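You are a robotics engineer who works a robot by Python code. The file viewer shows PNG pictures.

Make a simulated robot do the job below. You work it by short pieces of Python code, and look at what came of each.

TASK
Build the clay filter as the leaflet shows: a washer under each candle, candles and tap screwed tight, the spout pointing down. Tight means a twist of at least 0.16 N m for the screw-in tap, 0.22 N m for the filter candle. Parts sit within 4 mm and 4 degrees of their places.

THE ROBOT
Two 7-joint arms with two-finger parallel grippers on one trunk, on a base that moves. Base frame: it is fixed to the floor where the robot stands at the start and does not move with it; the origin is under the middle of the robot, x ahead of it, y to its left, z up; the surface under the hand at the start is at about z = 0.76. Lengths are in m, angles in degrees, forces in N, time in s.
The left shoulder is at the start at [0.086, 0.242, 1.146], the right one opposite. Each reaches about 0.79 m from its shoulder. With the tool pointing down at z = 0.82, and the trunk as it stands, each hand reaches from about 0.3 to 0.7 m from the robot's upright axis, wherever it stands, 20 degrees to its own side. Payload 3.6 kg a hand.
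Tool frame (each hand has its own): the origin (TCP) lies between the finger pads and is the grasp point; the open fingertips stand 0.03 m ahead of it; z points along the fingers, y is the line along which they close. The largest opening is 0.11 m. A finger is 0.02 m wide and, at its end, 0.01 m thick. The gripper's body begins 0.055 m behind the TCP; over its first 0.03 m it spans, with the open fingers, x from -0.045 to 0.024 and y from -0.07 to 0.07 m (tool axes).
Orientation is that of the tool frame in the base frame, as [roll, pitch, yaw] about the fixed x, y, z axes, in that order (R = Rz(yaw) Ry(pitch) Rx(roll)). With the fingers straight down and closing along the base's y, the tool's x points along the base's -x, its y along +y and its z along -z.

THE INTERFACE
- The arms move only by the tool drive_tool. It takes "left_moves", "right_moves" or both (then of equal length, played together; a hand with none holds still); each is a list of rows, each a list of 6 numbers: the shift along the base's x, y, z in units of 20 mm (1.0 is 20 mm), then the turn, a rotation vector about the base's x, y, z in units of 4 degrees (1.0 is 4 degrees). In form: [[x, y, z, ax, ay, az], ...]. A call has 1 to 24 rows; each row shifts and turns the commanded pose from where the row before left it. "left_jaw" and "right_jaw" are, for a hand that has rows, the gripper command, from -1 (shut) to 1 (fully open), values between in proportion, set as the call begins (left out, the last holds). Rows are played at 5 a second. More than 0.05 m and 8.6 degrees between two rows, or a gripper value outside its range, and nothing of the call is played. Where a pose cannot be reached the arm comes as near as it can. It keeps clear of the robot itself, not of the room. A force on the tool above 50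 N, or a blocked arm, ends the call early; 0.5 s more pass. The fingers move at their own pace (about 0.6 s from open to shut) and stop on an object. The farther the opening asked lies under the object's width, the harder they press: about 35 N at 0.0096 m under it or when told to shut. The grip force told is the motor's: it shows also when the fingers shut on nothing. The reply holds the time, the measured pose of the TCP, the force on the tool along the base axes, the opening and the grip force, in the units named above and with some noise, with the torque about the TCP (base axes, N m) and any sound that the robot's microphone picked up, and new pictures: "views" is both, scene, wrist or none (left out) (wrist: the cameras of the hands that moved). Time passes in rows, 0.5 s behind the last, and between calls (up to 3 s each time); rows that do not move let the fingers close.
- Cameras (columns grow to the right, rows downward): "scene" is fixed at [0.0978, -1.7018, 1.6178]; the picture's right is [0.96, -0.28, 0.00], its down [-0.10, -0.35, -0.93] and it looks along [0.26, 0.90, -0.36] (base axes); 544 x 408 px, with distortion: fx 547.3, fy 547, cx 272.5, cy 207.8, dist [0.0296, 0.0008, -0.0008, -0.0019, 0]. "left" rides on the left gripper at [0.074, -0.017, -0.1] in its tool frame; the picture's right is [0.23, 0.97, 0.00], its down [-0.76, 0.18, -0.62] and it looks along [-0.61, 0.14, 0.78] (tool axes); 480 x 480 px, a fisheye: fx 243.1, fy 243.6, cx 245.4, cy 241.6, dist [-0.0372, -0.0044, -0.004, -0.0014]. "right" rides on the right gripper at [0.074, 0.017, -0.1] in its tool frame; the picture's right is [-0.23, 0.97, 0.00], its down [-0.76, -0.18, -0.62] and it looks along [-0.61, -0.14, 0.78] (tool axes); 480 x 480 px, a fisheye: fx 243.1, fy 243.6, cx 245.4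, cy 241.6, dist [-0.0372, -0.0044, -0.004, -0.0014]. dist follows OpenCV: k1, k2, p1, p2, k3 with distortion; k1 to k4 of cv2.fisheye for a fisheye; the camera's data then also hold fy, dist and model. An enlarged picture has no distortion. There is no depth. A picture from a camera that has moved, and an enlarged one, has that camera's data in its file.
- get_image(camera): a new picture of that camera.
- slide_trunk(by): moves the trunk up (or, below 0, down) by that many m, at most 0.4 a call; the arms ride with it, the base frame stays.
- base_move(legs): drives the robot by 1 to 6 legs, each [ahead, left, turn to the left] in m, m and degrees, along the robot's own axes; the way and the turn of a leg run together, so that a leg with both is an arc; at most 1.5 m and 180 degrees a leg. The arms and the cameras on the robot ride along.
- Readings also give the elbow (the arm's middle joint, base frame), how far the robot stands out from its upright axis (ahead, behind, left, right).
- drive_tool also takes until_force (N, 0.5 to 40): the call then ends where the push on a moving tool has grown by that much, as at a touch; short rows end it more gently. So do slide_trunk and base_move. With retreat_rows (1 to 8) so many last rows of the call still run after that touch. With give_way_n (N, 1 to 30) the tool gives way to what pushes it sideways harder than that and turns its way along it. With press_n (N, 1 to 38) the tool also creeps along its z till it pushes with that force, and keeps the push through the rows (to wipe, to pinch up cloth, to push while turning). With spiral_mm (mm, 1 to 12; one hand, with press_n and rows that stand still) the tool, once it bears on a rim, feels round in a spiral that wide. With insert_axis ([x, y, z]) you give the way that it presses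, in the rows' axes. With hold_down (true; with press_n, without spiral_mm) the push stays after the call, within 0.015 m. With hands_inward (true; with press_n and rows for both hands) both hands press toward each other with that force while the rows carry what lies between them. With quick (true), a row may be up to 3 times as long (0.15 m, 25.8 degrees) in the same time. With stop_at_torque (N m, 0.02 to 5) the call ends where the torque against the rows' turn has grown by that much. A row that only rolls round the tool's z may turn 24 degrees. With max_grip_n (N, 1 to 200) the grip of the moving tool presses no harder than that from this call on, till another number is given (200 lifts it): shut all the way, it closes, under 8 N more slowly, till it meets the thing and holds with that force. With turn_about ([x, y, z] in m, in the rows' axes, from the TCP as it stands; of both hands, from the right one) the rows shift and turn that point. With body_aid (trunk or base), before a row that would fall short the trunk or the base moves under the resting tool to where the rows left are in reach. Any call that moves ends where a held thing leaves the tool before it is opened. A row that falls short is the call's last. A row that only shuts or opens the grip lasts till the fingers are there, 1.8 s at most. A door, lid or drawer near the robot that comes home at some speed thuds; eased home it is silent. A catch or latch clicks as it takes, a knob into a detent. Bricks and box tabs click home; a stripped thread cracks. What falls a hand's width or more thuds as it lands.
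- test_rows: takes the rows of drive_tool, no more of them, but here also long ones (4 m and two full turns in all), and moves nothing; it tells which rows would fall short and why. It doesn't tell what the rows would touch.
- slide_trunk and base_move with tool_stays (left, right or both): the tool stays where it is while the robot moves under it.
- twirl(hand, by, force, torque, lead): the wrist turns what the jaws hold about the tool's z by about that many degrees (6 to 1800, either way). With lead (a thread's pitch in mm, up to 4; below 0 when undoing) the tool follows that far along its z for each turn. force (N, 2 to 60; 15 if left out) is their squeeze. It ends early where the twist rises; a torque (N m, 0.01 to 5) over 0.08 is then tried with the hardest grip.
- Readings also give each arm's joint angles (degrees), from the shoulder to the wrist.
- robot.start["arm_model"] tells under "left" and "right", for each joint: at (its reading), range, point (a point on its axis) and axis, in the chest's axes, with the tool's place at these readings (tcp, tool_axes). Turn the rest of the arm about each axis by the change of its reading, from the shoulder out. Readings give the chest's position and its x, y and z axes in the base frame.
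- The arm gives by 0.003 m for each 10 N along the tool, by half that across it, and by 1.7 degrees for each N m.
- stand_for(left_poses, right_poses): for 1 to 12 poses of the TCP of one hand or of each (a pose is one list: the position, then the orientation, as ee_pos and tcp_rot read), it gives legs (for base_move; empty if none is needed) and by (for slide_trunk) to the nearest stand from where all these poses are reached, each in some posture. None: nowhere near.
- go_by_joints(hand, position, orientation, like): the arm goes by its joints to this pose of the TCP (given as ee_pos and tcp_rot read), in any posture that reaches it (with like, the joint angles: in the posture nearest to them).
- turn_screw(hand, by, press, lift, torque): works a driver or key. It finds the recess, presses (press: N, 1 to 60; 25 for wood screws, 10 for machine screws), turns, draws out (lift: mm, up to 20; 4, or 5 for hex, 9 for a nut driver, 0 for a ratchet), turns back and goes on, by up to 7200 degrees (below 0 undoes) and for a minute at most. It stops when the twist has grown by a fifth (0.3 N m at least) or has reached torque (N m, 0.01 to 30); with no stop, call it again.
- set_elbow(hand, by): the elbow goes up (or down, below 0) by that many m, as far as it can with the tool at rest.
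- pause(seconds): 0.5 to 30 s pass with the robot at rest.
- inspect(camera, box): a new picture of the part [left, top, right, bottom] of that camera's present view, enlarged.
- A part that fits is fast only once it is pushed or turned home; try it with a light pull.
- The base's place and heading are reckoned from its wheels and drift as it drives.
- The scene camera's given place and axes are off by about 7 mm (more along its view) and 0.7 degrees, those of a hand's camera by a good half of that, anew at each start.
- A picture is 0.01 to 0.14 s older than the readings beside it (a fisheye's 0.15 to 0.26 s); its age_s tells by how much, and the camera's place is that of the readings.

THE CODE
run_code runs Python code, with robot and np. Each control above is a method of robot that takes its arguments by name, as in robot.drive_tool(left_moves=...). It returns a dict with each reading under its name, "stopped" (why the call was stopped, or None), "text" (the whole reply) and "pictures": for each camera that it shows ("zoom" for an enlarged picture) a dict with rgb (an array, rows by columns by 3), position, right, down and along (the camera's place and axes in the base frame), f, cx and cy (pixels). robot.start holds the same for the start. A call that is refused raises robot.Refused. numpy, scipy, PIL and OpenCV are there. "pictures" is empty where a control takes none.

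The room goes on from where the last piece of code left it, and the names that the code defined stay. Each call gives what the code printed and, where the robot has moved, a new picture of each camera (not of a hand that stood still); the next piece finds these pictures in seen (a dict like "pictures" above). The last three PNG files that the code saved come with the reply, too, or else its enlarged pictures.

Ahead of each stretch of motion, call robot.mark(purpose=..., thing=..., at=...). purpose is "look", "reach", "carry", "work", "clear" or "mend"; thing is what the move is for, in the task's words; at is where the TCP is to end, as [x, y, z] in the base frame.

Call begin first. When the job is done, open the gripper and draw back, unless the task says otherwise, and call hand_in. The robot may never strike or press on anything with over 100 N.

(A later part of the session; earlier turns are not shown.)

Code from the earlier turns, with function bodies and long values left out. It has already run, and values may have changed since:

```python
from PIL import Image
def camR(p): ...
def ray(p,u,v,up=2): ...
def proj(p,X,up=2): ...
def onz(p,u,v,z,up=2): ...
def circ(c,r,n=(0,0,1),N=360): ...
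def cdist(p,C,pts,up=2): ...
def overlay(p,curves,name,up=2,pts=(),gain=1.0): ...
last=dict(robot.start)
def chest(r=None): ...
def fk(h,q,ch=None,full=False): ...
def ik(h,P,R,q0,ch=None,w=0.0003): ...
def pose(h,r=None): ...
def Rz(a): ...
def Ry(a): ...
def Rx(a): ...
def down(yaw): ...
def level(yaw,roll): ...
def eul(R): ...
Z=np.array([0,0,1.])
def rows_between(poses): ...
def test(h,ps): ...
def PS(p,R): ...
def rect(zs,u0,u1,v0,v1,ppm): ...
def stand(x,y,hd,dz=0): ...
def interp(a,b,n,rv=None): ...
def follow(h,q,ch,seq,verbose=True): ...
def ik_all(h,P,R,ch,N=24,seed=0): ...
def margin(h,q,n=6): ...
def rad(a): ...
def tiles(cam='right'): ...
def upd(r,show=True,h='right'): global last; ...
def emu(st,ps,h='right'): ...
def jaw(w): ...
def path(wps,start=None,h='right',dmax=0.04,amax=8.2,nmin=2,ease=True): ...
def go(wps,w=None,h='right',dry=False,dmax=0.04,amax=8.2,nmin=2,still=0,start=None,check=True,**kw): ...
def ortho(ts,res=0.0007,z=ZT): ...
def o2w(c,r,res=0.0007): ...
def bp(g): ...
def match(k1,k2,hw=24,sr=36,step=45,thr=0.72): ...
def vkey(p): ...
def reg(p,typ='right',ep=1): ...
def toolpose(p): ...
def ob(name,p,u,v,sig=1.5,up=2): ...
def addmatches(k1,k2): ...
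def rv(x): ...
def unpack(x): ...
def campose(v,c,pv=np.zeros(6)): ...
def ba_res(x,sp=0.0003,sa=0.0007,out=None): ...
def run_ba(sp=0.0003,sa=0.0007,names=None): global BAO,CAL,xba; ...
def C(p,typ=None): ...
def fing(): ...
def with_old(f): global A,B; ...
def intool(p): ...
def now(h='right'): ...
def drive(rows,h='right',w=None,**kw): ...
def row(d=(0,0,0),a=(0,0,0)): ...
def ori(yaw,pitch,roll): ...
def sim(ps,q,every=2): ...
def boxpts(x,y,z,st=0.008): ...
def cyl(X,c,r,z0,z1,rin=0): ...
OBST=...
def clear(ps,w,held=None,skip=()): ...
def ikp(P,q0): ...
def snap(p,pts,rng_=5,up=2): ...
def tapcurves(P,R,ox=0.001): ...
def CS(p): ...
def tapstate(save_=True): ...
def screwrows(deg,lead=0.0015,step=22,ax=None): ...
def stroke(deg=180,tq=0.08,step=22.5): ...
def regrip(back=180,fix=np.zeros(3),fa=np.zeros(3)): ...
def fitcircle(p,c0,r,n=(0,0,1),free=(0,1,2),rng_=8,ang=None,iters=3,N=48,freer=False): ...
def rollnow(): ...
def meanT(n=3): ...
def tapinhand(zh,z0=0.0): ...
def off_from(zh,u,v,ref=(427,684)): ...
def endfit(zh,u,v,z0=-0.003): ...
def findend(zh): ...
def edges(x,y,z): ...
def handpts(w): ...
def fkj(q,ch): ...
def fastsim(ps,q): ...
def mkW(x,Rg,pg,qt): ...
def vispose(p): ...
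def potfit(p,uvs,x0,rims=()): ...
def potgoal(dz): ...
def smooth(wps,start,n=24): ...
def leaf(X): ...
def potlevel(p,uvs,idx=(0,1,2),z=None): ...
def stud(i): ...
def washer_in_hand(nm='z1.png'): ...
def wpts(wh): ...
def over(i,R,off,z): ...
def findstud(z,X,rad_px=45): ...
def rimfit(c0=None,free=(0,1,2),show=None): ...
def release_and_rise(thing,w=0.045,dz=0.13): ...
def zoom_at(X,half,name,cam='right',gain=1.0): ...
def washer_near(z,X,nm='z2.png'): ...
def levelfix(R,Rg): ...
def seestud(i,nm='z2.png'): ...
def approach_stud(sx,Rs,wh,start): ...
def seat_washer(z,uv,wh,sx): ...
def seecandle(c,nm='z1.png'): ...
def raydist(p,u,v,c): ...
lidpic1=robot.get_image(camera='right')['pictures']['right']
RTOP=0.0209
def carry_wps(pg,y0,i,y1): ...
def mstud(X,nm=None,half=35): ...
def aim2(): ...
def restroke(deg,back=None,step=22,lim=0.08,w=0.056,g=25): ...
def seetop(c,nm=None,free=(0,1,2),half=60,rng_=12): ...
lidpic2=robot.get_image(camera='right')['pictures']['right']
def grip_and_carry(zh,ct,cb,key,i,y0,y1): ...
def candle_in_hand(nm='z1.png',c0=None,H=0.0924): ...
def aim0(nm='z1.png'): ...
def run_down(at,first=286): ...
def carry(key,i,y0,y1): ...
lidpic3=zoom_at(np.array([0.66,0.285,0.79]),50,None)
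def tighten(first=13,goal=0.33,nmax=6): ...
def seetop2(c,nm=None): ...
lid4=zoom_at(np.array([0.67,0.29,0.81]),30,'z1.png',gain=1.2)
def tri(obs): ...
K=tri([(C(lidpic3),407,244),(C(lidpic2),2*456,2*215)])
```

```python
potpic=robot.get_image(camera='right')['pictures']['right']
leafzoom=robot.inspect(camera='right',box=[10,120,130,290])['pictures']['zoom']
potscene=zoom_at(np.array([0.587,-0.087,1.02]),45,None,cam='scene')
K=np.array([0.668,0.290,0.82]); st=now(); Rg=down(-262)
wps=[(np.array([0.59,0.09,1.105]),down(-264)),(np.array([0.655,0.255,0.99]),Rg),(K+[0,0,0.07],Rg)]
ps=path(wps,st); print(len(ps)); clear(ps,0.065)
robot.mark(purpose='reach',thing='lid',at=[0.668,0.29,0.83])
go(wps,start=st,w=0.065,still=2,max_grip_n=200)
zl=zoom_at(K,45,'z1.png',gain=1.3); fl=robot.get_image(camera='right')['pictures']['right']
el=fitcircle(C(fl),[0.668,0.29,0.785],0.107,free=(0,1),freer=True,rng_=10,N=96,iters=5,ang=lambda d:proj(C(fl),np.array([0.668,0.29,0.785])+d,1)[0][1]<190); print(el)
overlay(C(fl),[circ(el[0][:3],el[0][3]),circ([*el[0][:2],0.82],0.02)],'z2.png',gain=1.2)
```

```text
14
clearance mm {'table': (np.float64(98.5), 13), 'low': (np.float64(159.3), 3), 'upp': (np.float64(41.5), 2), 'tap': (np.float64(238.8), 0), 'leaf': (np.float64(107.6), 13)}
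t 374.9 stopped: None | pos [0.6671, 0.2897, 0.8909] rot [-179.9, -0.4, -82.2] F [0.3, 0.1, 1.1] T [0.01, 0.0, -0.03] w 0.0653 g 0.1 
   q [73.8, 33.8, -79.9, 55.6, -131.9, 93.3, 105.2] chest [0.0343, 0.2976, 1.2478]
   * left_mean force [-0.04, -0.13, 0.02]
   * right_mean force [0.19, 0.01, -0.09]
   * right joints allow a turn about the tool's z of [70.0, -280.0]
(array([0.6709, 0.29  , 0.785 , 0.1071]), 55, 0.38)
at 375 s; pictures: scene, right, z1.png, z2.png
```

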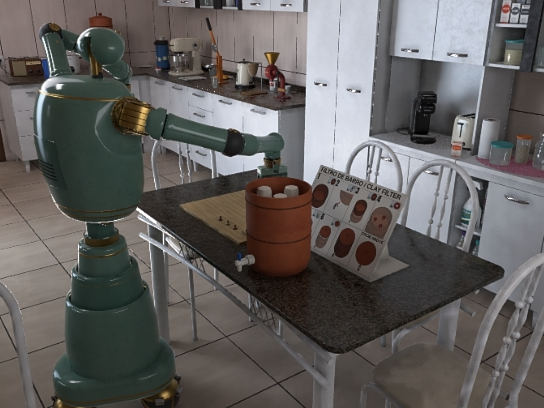

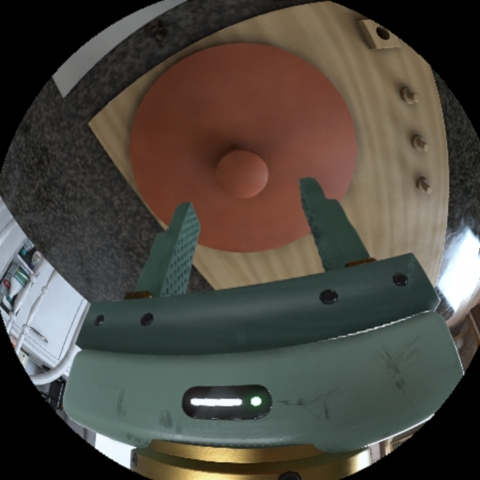

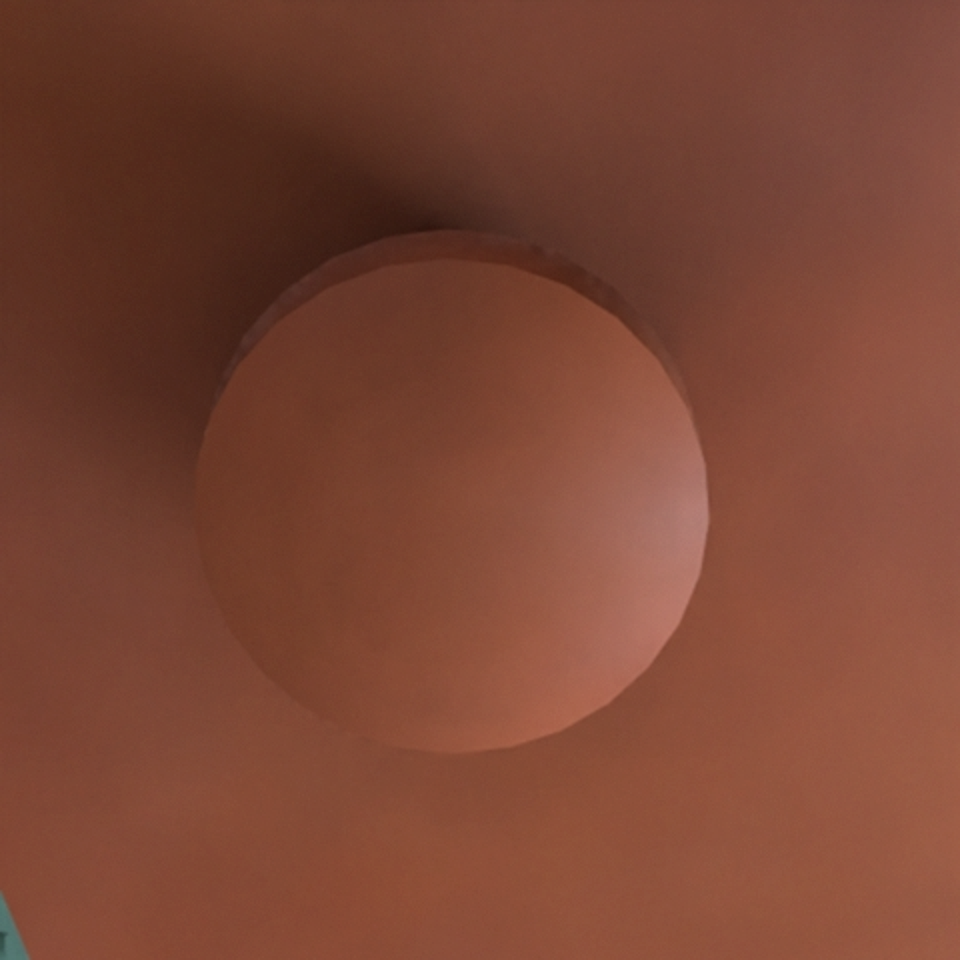

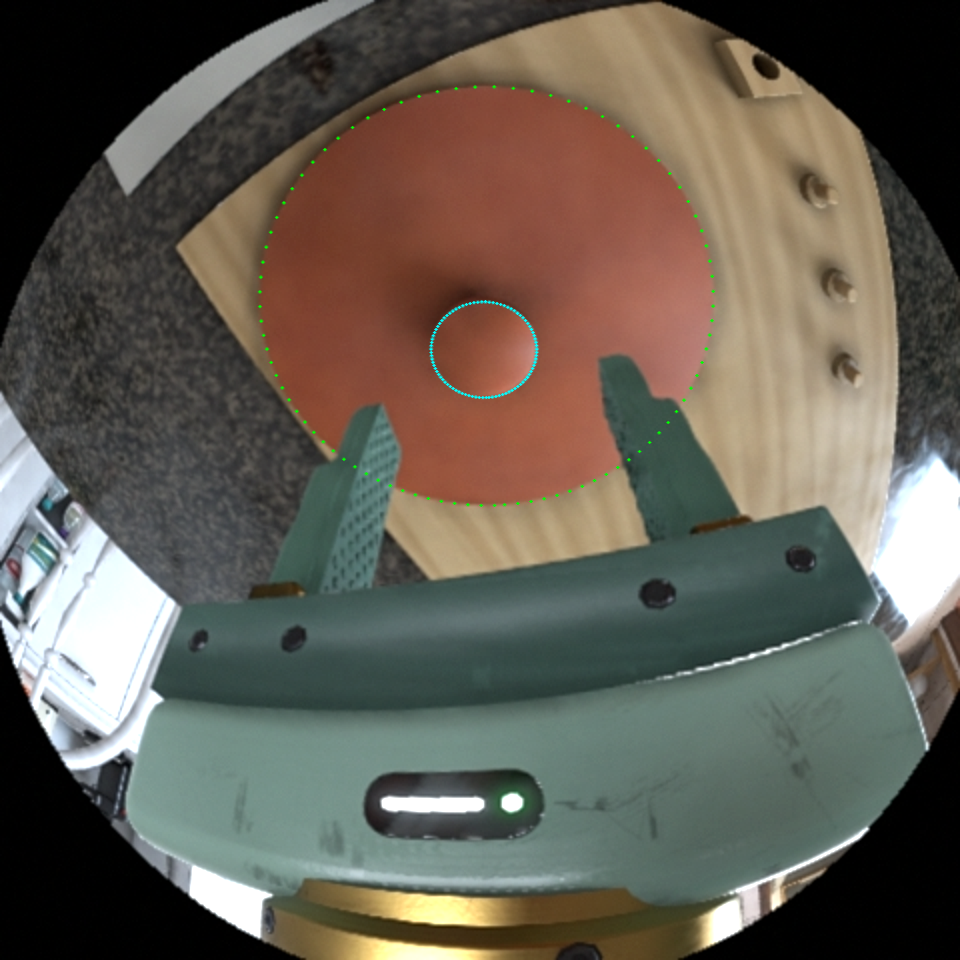

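```python
ek=fitcircle(C(zl),[*el[0][:2],0.819],0.0195,free=(2,),freer=True,rng_=14,iters=5); print(ek)
Kg=np.array([*el[0][:2],0.834])
go([(Kg+[0,0,0.025],Rg),(Kg,Rg)],start=toolpose(fl),dmax=0.022,still=2)
def lid_in_hand(nm='z1.png',z0=0.049):
    f=robot.get_image(camera='right')['pictures']['right']; ht=intool(f); c0=np.array([0,0,z0])
    def ok(d):
        u,v=proj(ht,c0+d,1)[0]; return v<298-(u-100)*0.165-10 and np.hypot(u-245,v-242)<238 and not (135<u<360 and v>175)
    e=fitcircle(ht,c0,0.107,free=(0,1,2),rng_=12,N=120,iters=6,ang=ok); print('lid',e)
    overlay(ht,[circ(e[0][:3],0.107),circ(e[0][:3]-[0,0,0.034],0.0195)],nm,gain=1.2); return f,e[0][:3]
fl,lh=lid_in_hand(); print(toolpose(fl))
```

```text
(array([0.6709, 0.29  , 0.8207, 0.0193]), 23, 2.19)
t 376.1 stopped: None | pos [0.6715, 0.2899, 0.8331] rot [179.6, 0.0, -81.8] F [0.0, -0.5, 0.3] T [-0.01, 0.03, 0.02] w 0.0653 g 0.0 
   q [69.1, 26.7, -78.4, 40.6, -129.8, 85.6, 100.0] chest [0.0342, 0.2976, 1.2478]
   * left_mean force [0.03, 0.22, -0.02]
   * right_mean force [0.08, 0.13, 0.0]
   * right joints allow a turn about the tool's z of [80.0, -270.0]
lid (array([-0.0001, -0.0002,  0.0485,  0.107 ]), 73, 0.53)
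(array([0.6713, 0.2896, 0.8325]), array([[ 0.1435, -0.9896, -0.0072],
       [-0.9896, -0.1435, -0.0031],
       [ 0.002 ,  0.0076, -1.    ]]))
at 376 s; pictures: scene, right, z1.png
```

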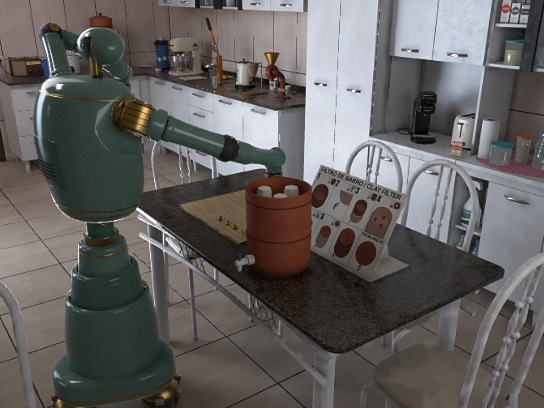

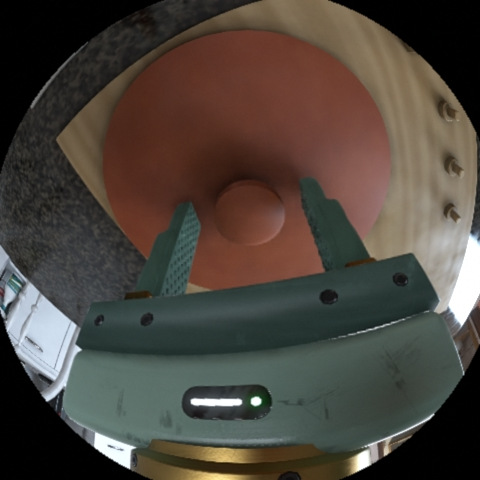

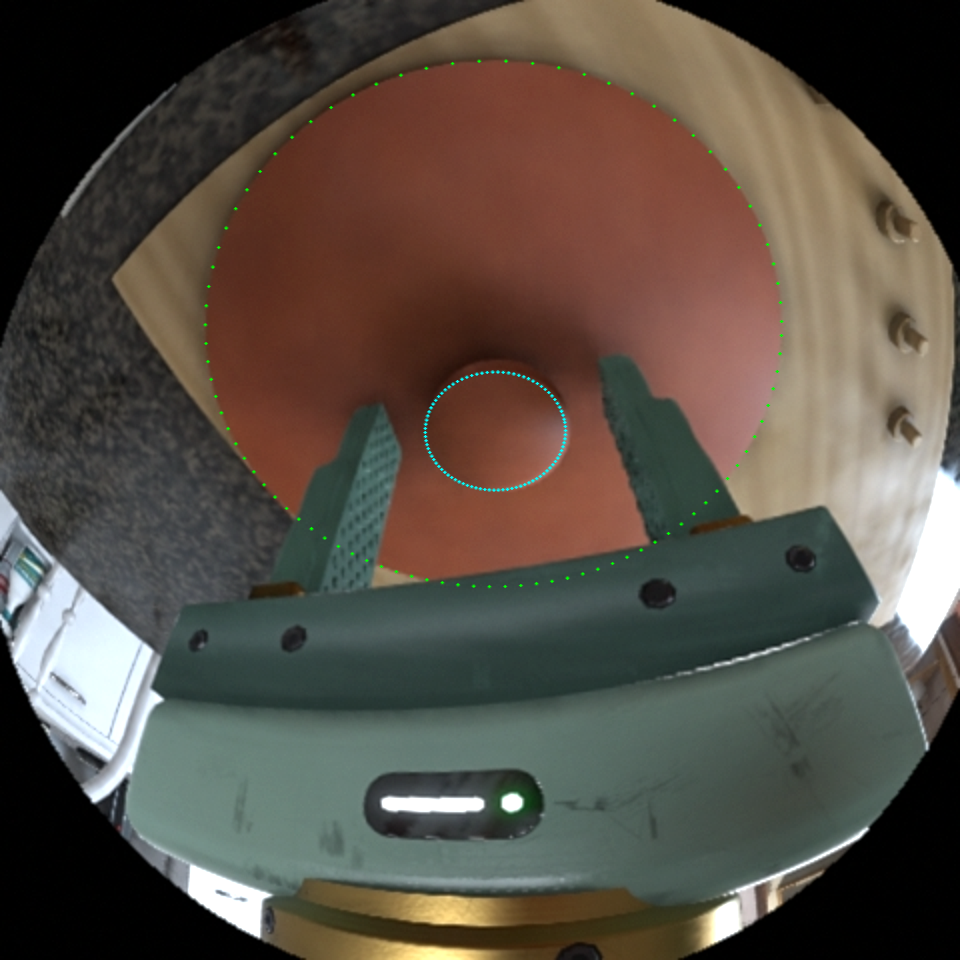

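```python
drive([row()],w=0.0,max_grip_n=32)
assert 0.034<last['right_grip_width']<0.042 and last['right_gripper_force']>20
pg,Rgr=now(); PC=np.array([0.5873,-0.0863])
th=np.linspace(0,2*np.pi,72); lidpts=np.vstack([np.c_[r_*np.cos(th),r_*np.sin(th),np.full(72,z_)] for r_,z_ in ((0.108,0.05),(0.105,0.061),(0.08,0.061),(0.05,0.061),(0.02,0.061))])
wps=[(pg+[0,0,0.03],Rg),(np.array([0.63,0.24,1.04]),Rg),(np.array([0.605,0.14,1.128]),Rg),(np.array([0.591,-0.03,1.128]),Rg),(np.r_[PC,1.112],Rg)]
ps=smooth(wps,(pg,Rgr),n=22); clear(ps,0.04,lidpts)
rows=rows_between(ps)+[[0.0]*6]*2; R_=np.array(rows); print(np.linalg.norm(R_[:,:3],axis=1).max()*0.02)
assert min(OBST['leaf'](P+lidpts@R.T) for P,R in ps)>0.02 and min(OBST['upp'](P+lidpts@R.T) for P,R in ps)>0.008
t=robot.test_rows(right_moves=rows); assert 'every row is in reach' in t['text'],t['text']
robot.mark(purpose='carry',thing='lid',at=[0.5873,-0.0863,1.093])
drive(rows)
fl,lh=lid_in_hand(); print(toolpose(fl))
zs=zoom_at(np.array([0.587,-0.087,1.02]),45,'z2.png',cam='scene',gain=1.4)
```

```text
t 376.9 stopped: None | pos [0.6706, 0.2881, 0.8329] rot [179.7, 0.2, -81.7] F [-0.8, -0.4, 0.1] T [0.04, 0.03, 0.01] w 0.039 g 34.5 
   q [68.9, 27.3, -78.2, 41.5, -129.7, 85.3, 100.2] chest [0.0341, 0.2976, 1.2479]
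   * left_mean force [0.03, -0.08, -0.04]
   * right_mean force [-0.83, -0.29, 0.81]
   * right joints allow a turn about the tool's z of [80.0, -270.0]
clearance mm {'table': (np.float64(10.3), 0), 'low': (np.float64(129.2), 9), 'upp': (np.float64(12.0), 22), 'tap': (np.float64(181.4), 3), 'leaf': (np.float64(64.6), 6)}
0.03817172314892515
t 382.5 stopped: None | pos [0.5884, -0.087, 1.1105] rot [-180.0, 0.0, -81.7] F [-0.3, -0.7, -5.6] T [0.02, 0.0, 0.03] w 0.039 g 35.0 
   q [99.8, 95.9, -83.7, 91.6, -134.1, 125.2, 62.5] chest [0.0358, 0.2979, 1.2482]
   * left_mean force [0.03, -0.16, 0.12]
   * right_mean force [-0.04, -0.13, -6.14]
   * right joints allow a turn about the tool's z of [110.0, -230.0]
lid (array([-0.0005, -0.0007,  0.0493,  0.107 ]), 76, 0.32)
(array([ 0.5885, -0.0846,  1.1115]), array([[ 0.1424, -0.9898, -0.0006],
       [-0.9898, -0.1424,  0.0014],
       [-0.0014,  0.0004, -1.    ]]))
at 383 s; pictures: scene, right, z1.png, z2.png
```

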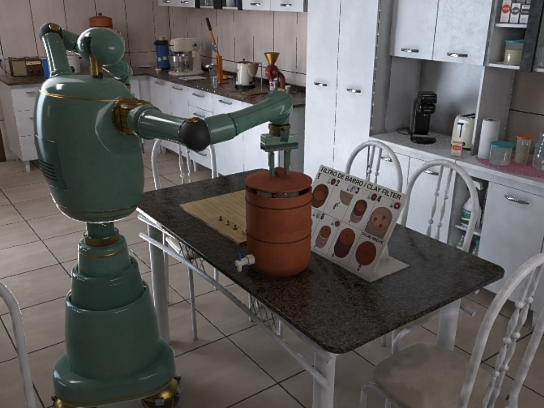

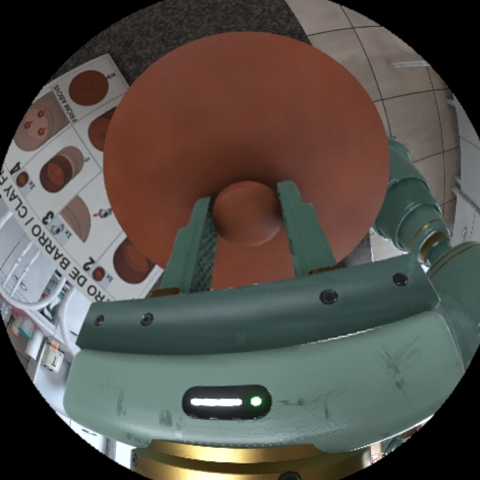

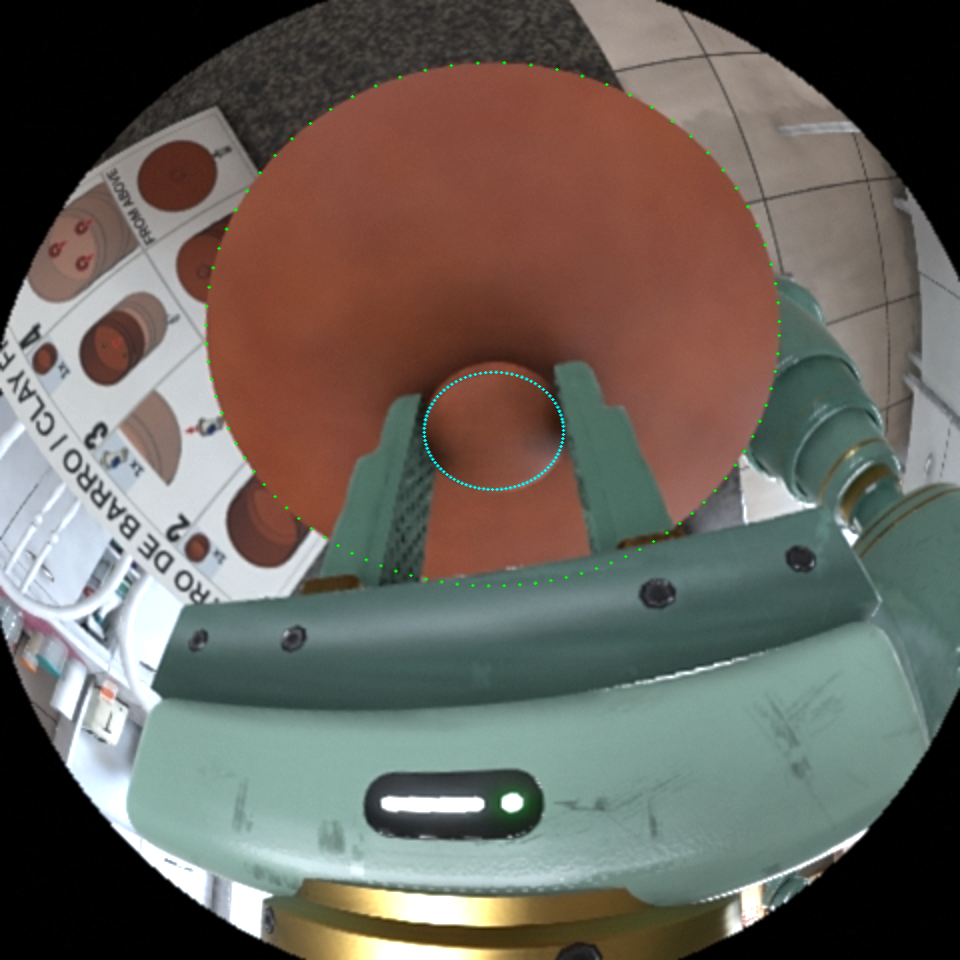

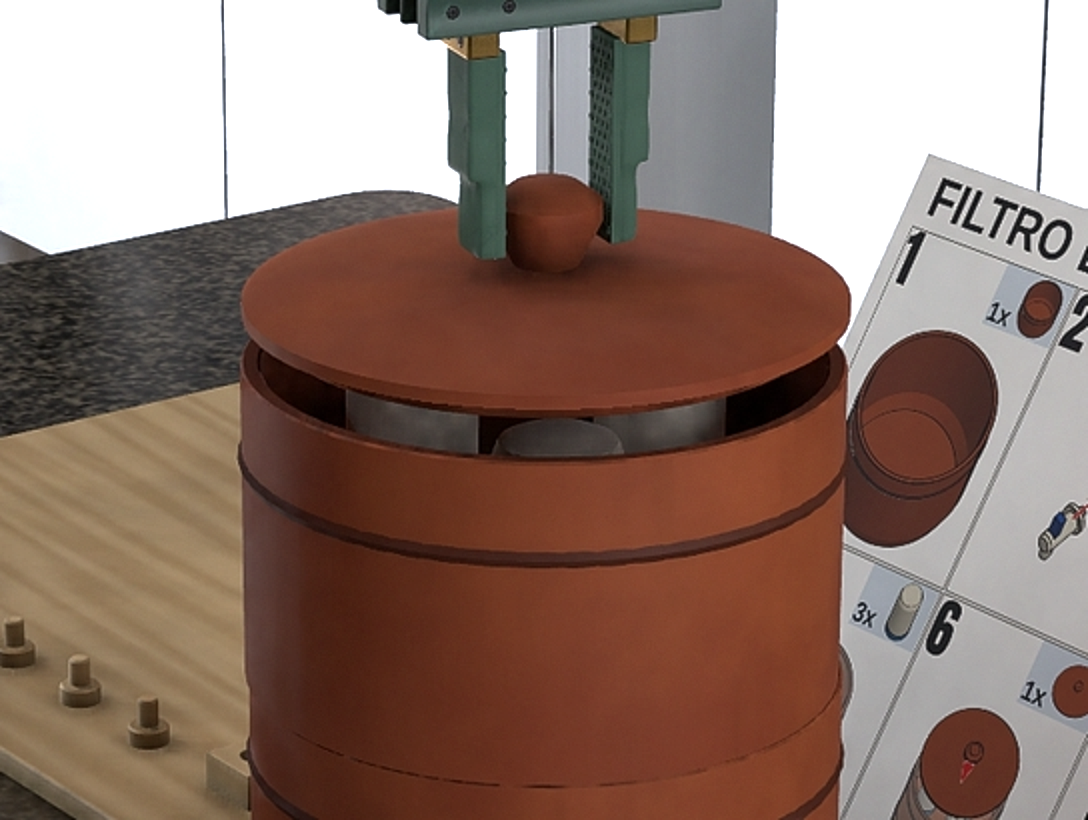

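```python
r=drive([row([-0.001,-0.0005,-0.004]),row([0,0,-0.004])]+[row([0,0,-0.0012])]*15,until_force=5.0)
fl,lh=lid_in_hand(); print(toolpose(fl))
zs=zoom_at(np.array([0.587,-0.087,1.02]),45,'z2.png',cam='scene',gain=1.4)
```

```text
t 385.8 stopped: stopped in row 14 (right hand): the force on the tool changed by as much as was asked; the commanded pose now lies on the row's line, as far along as the tool got | pos [0.5867, -0.0874, 1.0925] rot [179.8, 0.2, -81.7] F [-0.2, 0.5, -5.2] T [0.0, 0.0, 0.04] w 0.039 g 34.9 
   q [98.6, 96.7, -86.0, 92.3, -130.8, 120.0, 65.6] chest [0.0355, 0.2979, 1.2482]
   * right joints allow a turn about the tool's z of [100.0, -240.0]
   * stopped in row 14 (right hand) the force on the tool changed by as much as was asked; the commanded pose now lies on the row's line, as far along as the tool got
lid (array([-0.0007, -0.0007,  0.0492,  0.107 ]), 74, 0.34)
(array([ 0.5871, -0.0876,  1.0914]), array([[ 0.1433, -0.9897, -0.0031],
       [-0.9897, -0.1433,  0.0013],
       [-0.0017,  0.0029, -1.    ]]))
at 386 s; pictures: scene, right, z1.png, z2.png
```

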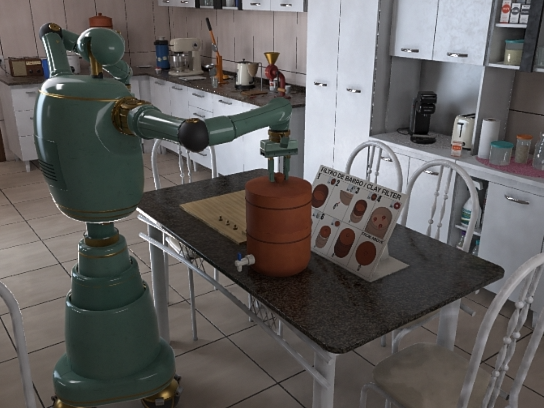

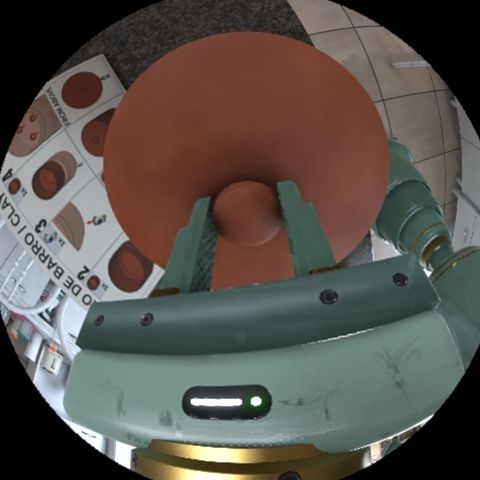

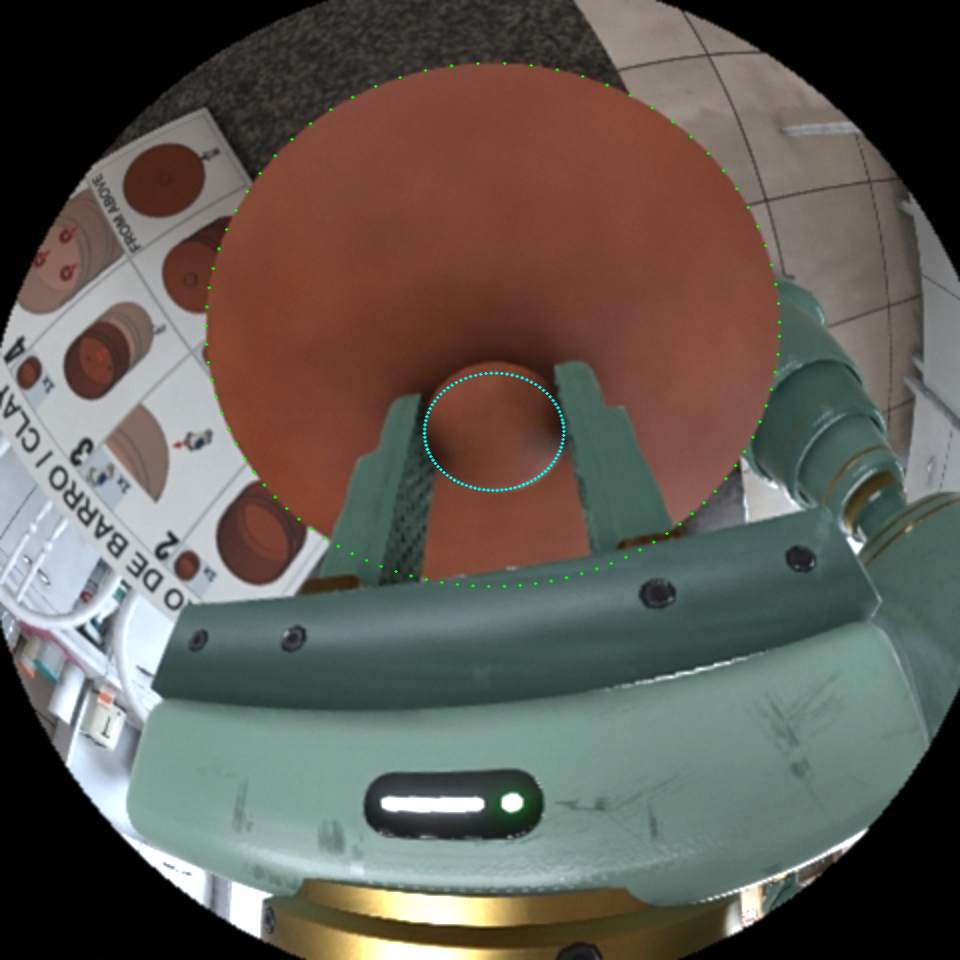

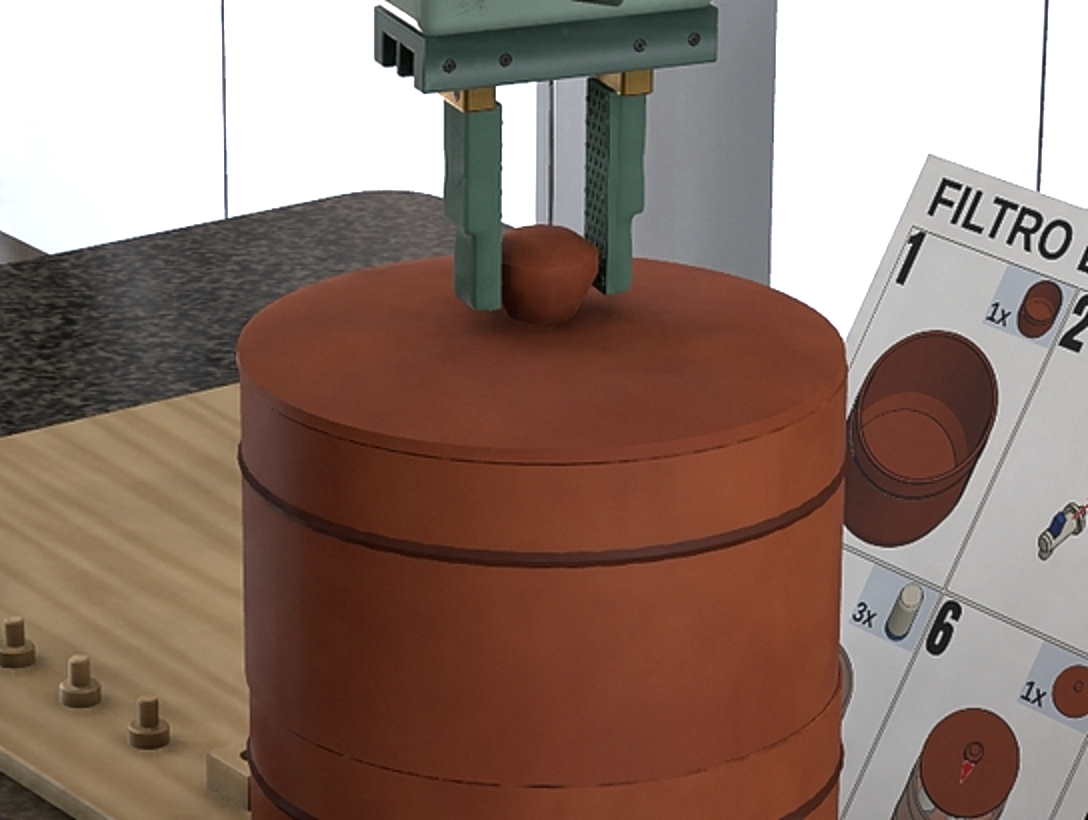

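```python
def seams(nm):
    f_=robot.get_image(camera='scene')['pictures']['scene']; cs=CS(f_); ims=[]
    v_=np.array([0.587,-0.087,0])-cs['position']*[1,1,0]; v_/=np.linalg.norm(v_); s_=np.array([v_[1],-v_[0],0])
    for zz in (1.039,0.92):
        rw=[]
        for d in (-s_,-v_,s_):
            u,v=proj(cs,np.array([0.587,-0.087,zz])+d*0.107,1)[0]
            z=robot.inspect(camera='scene',box=[u-12,v-9,u+12,v+9])['pictures']['zoom']; rw.append(np.clip(z['rgb']*1.8,0,255).astype(np.uint8))
        ims.append(np.hstack(rw))
    Image.fromarray(np.vstack(ims)).save(nm); print('px per mm',z['f']/1830)
seams('z3.png')
```

```text
px per mm 4.730382513661202
at 386 s; pictures: z3.png
```

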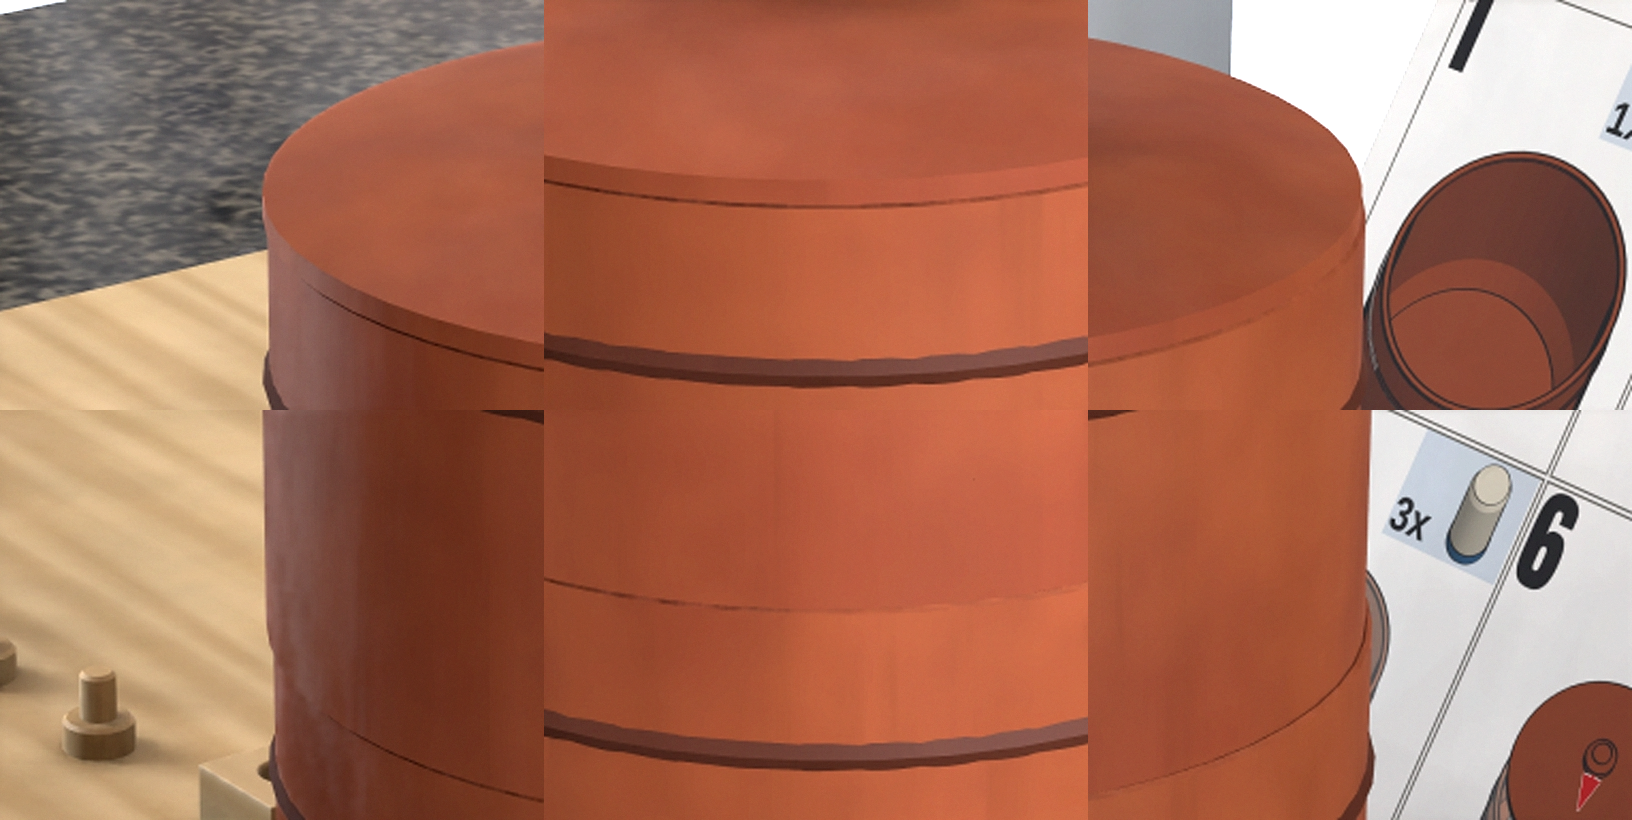

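```python
drive([row([0.0008,0.0002,-0.0003]),row([0,0,-0.0009])])
p1,R1=now(); End=np.array([0.47,-0.13,1.19])
robot.mark(purpose='clear',thing='lid',at=End.tolist())
rows=[row()]+rows_between(path([(p1+[0,0,0.045],R1),(p1+[-0.03,-0.01,0.085],R1),(End,R1)],(p1,R1),dmax=0.025))
t=robot.test_rows(right_moves=[[float(v) for v in r_] for r_ in rows]); assert 'every row is in reach' in t['text'],t['text']
drive(rows,w=0.07,max_grip_n=200)
zs=zoom_at(np.array([0.57,-0.09,0.92]),62,'z2.png',cam='scene',gain=1.3); seams('z3.png')
print([k for k in last if 'stopped' not in k and 'left' not in k and 'right' not in k])
```

```text
t 386.7 stopped: None | pos [0.5887, -0.0871, 1.0921] rot [179.9, 0.1, -81.6] F [-0.4, -2.6, 0.9] T [-0.04, 0.46, 0.16] w 0.0392 g 35.4 
   q [98.6, 96.5, -86.0, 92.0, -130.7, 119.7, 65.6] chest [0.0353, 0.2981, 1.2482]
   * right joints allow a turn about the tool's z of [100.0, -240.0]
t 389.8 stopped: None | pos [0.4675, -0.1307, 1.1898] rot [179.9, 0.1, -82.2] F [-0.4, -0.2, 0.8] T [-0.02, 0.02, 0.0] w 0.07 g 0.0 
   q [85.7, 117.2, -59.6, 108.4, -132.3, 139.9, 51.8] chest [0.0341, 0.2984, 1.2466]
   * right joints allow a turn about the tool's z of [140.0, -230.0]
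px per mm 4.730382513661202
['text', 't', 'robot x, y, heading', 'stands out', 'chest position', 'chest axes', 'pictures', 'arm_model']
at 390 s; pictures: scene, right, z2.png, z3.png
```

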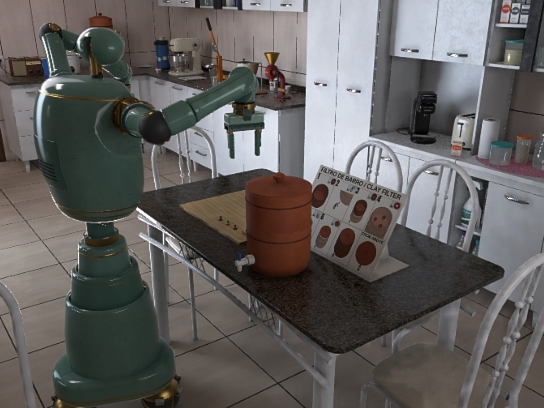

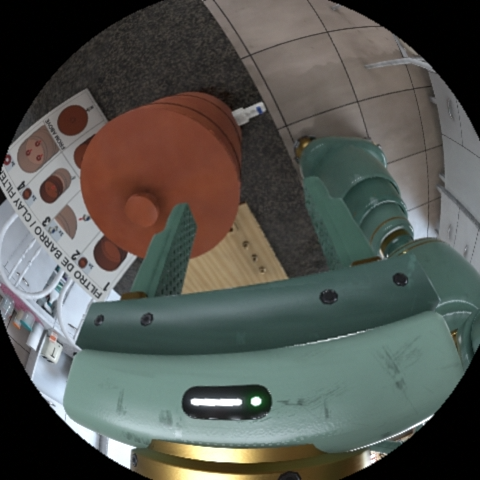

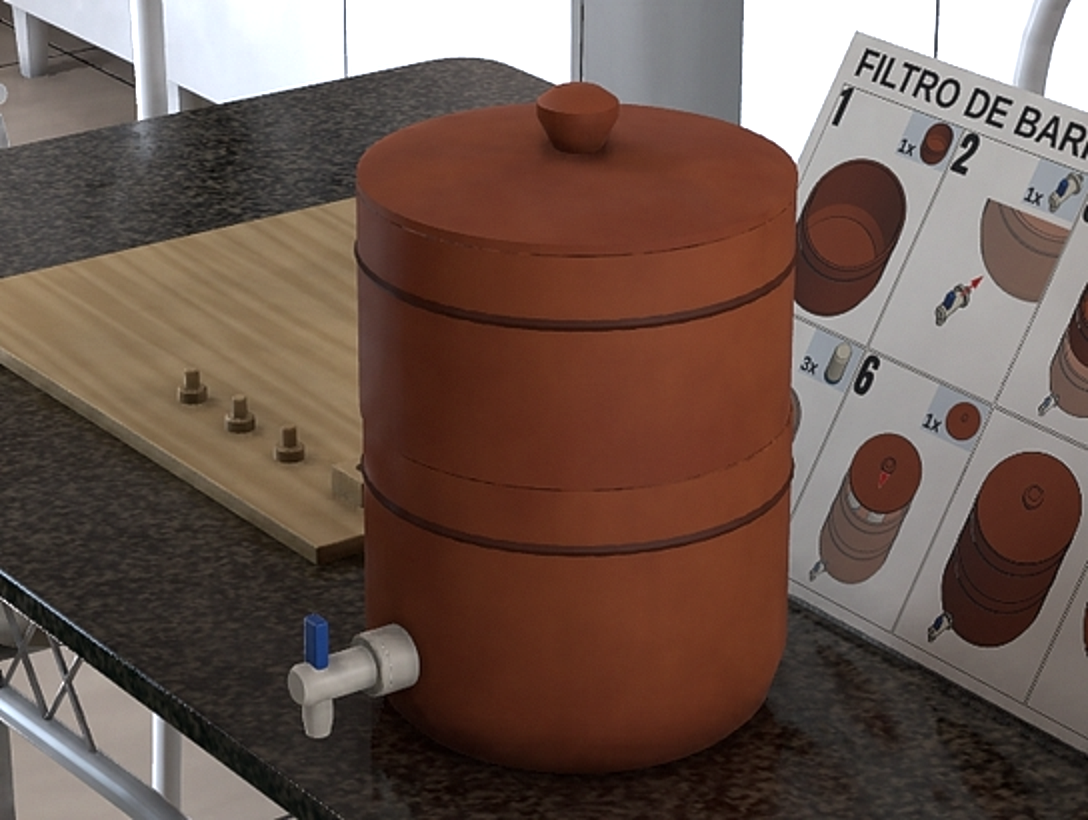

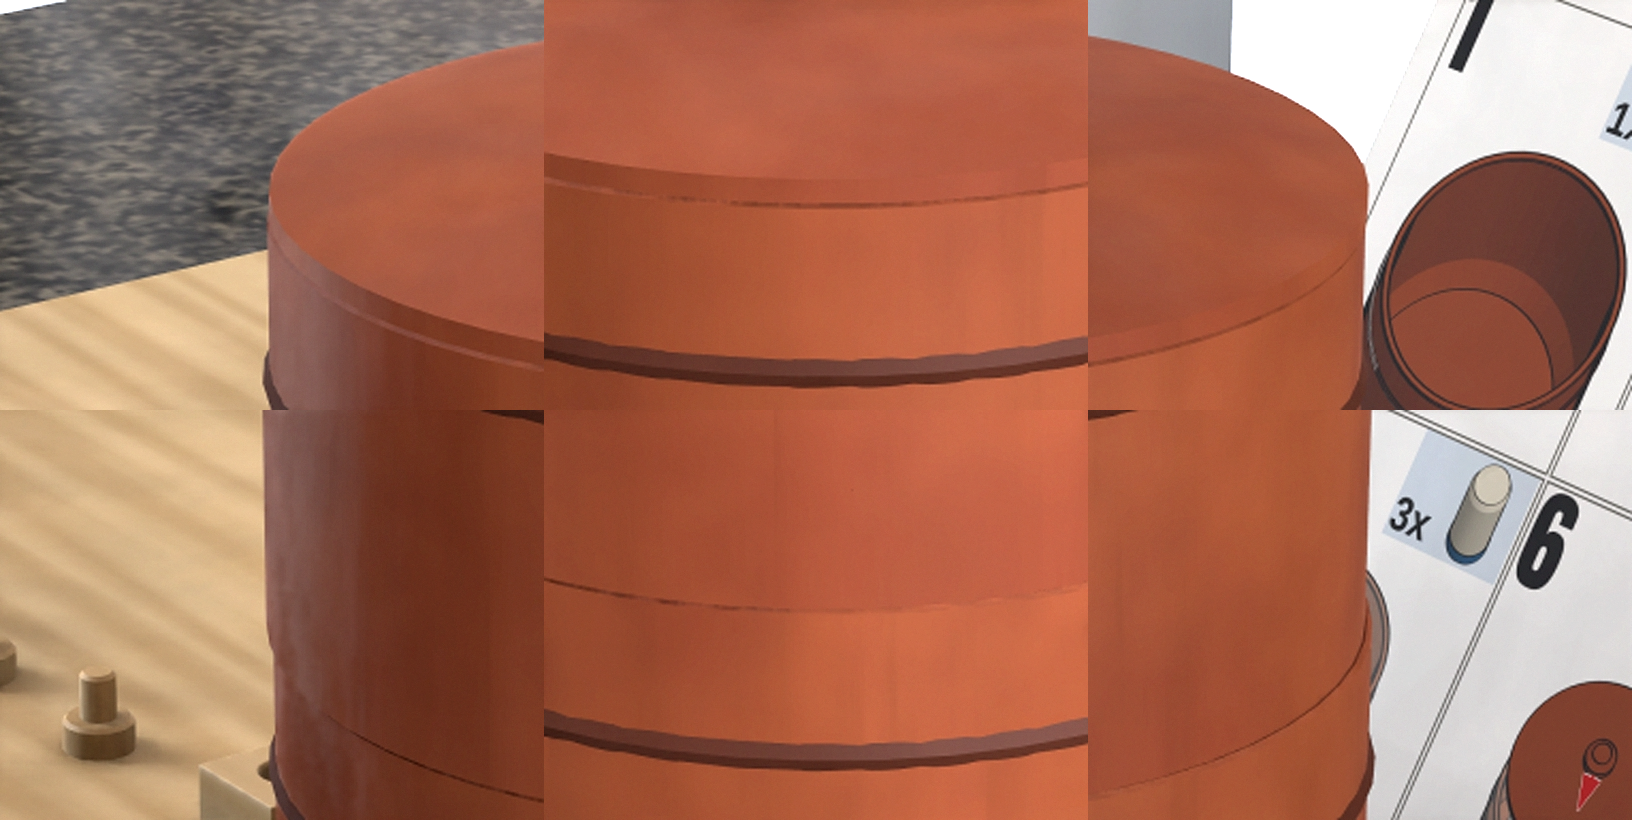

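Request:
hand_in()

```text
Handed in.
```

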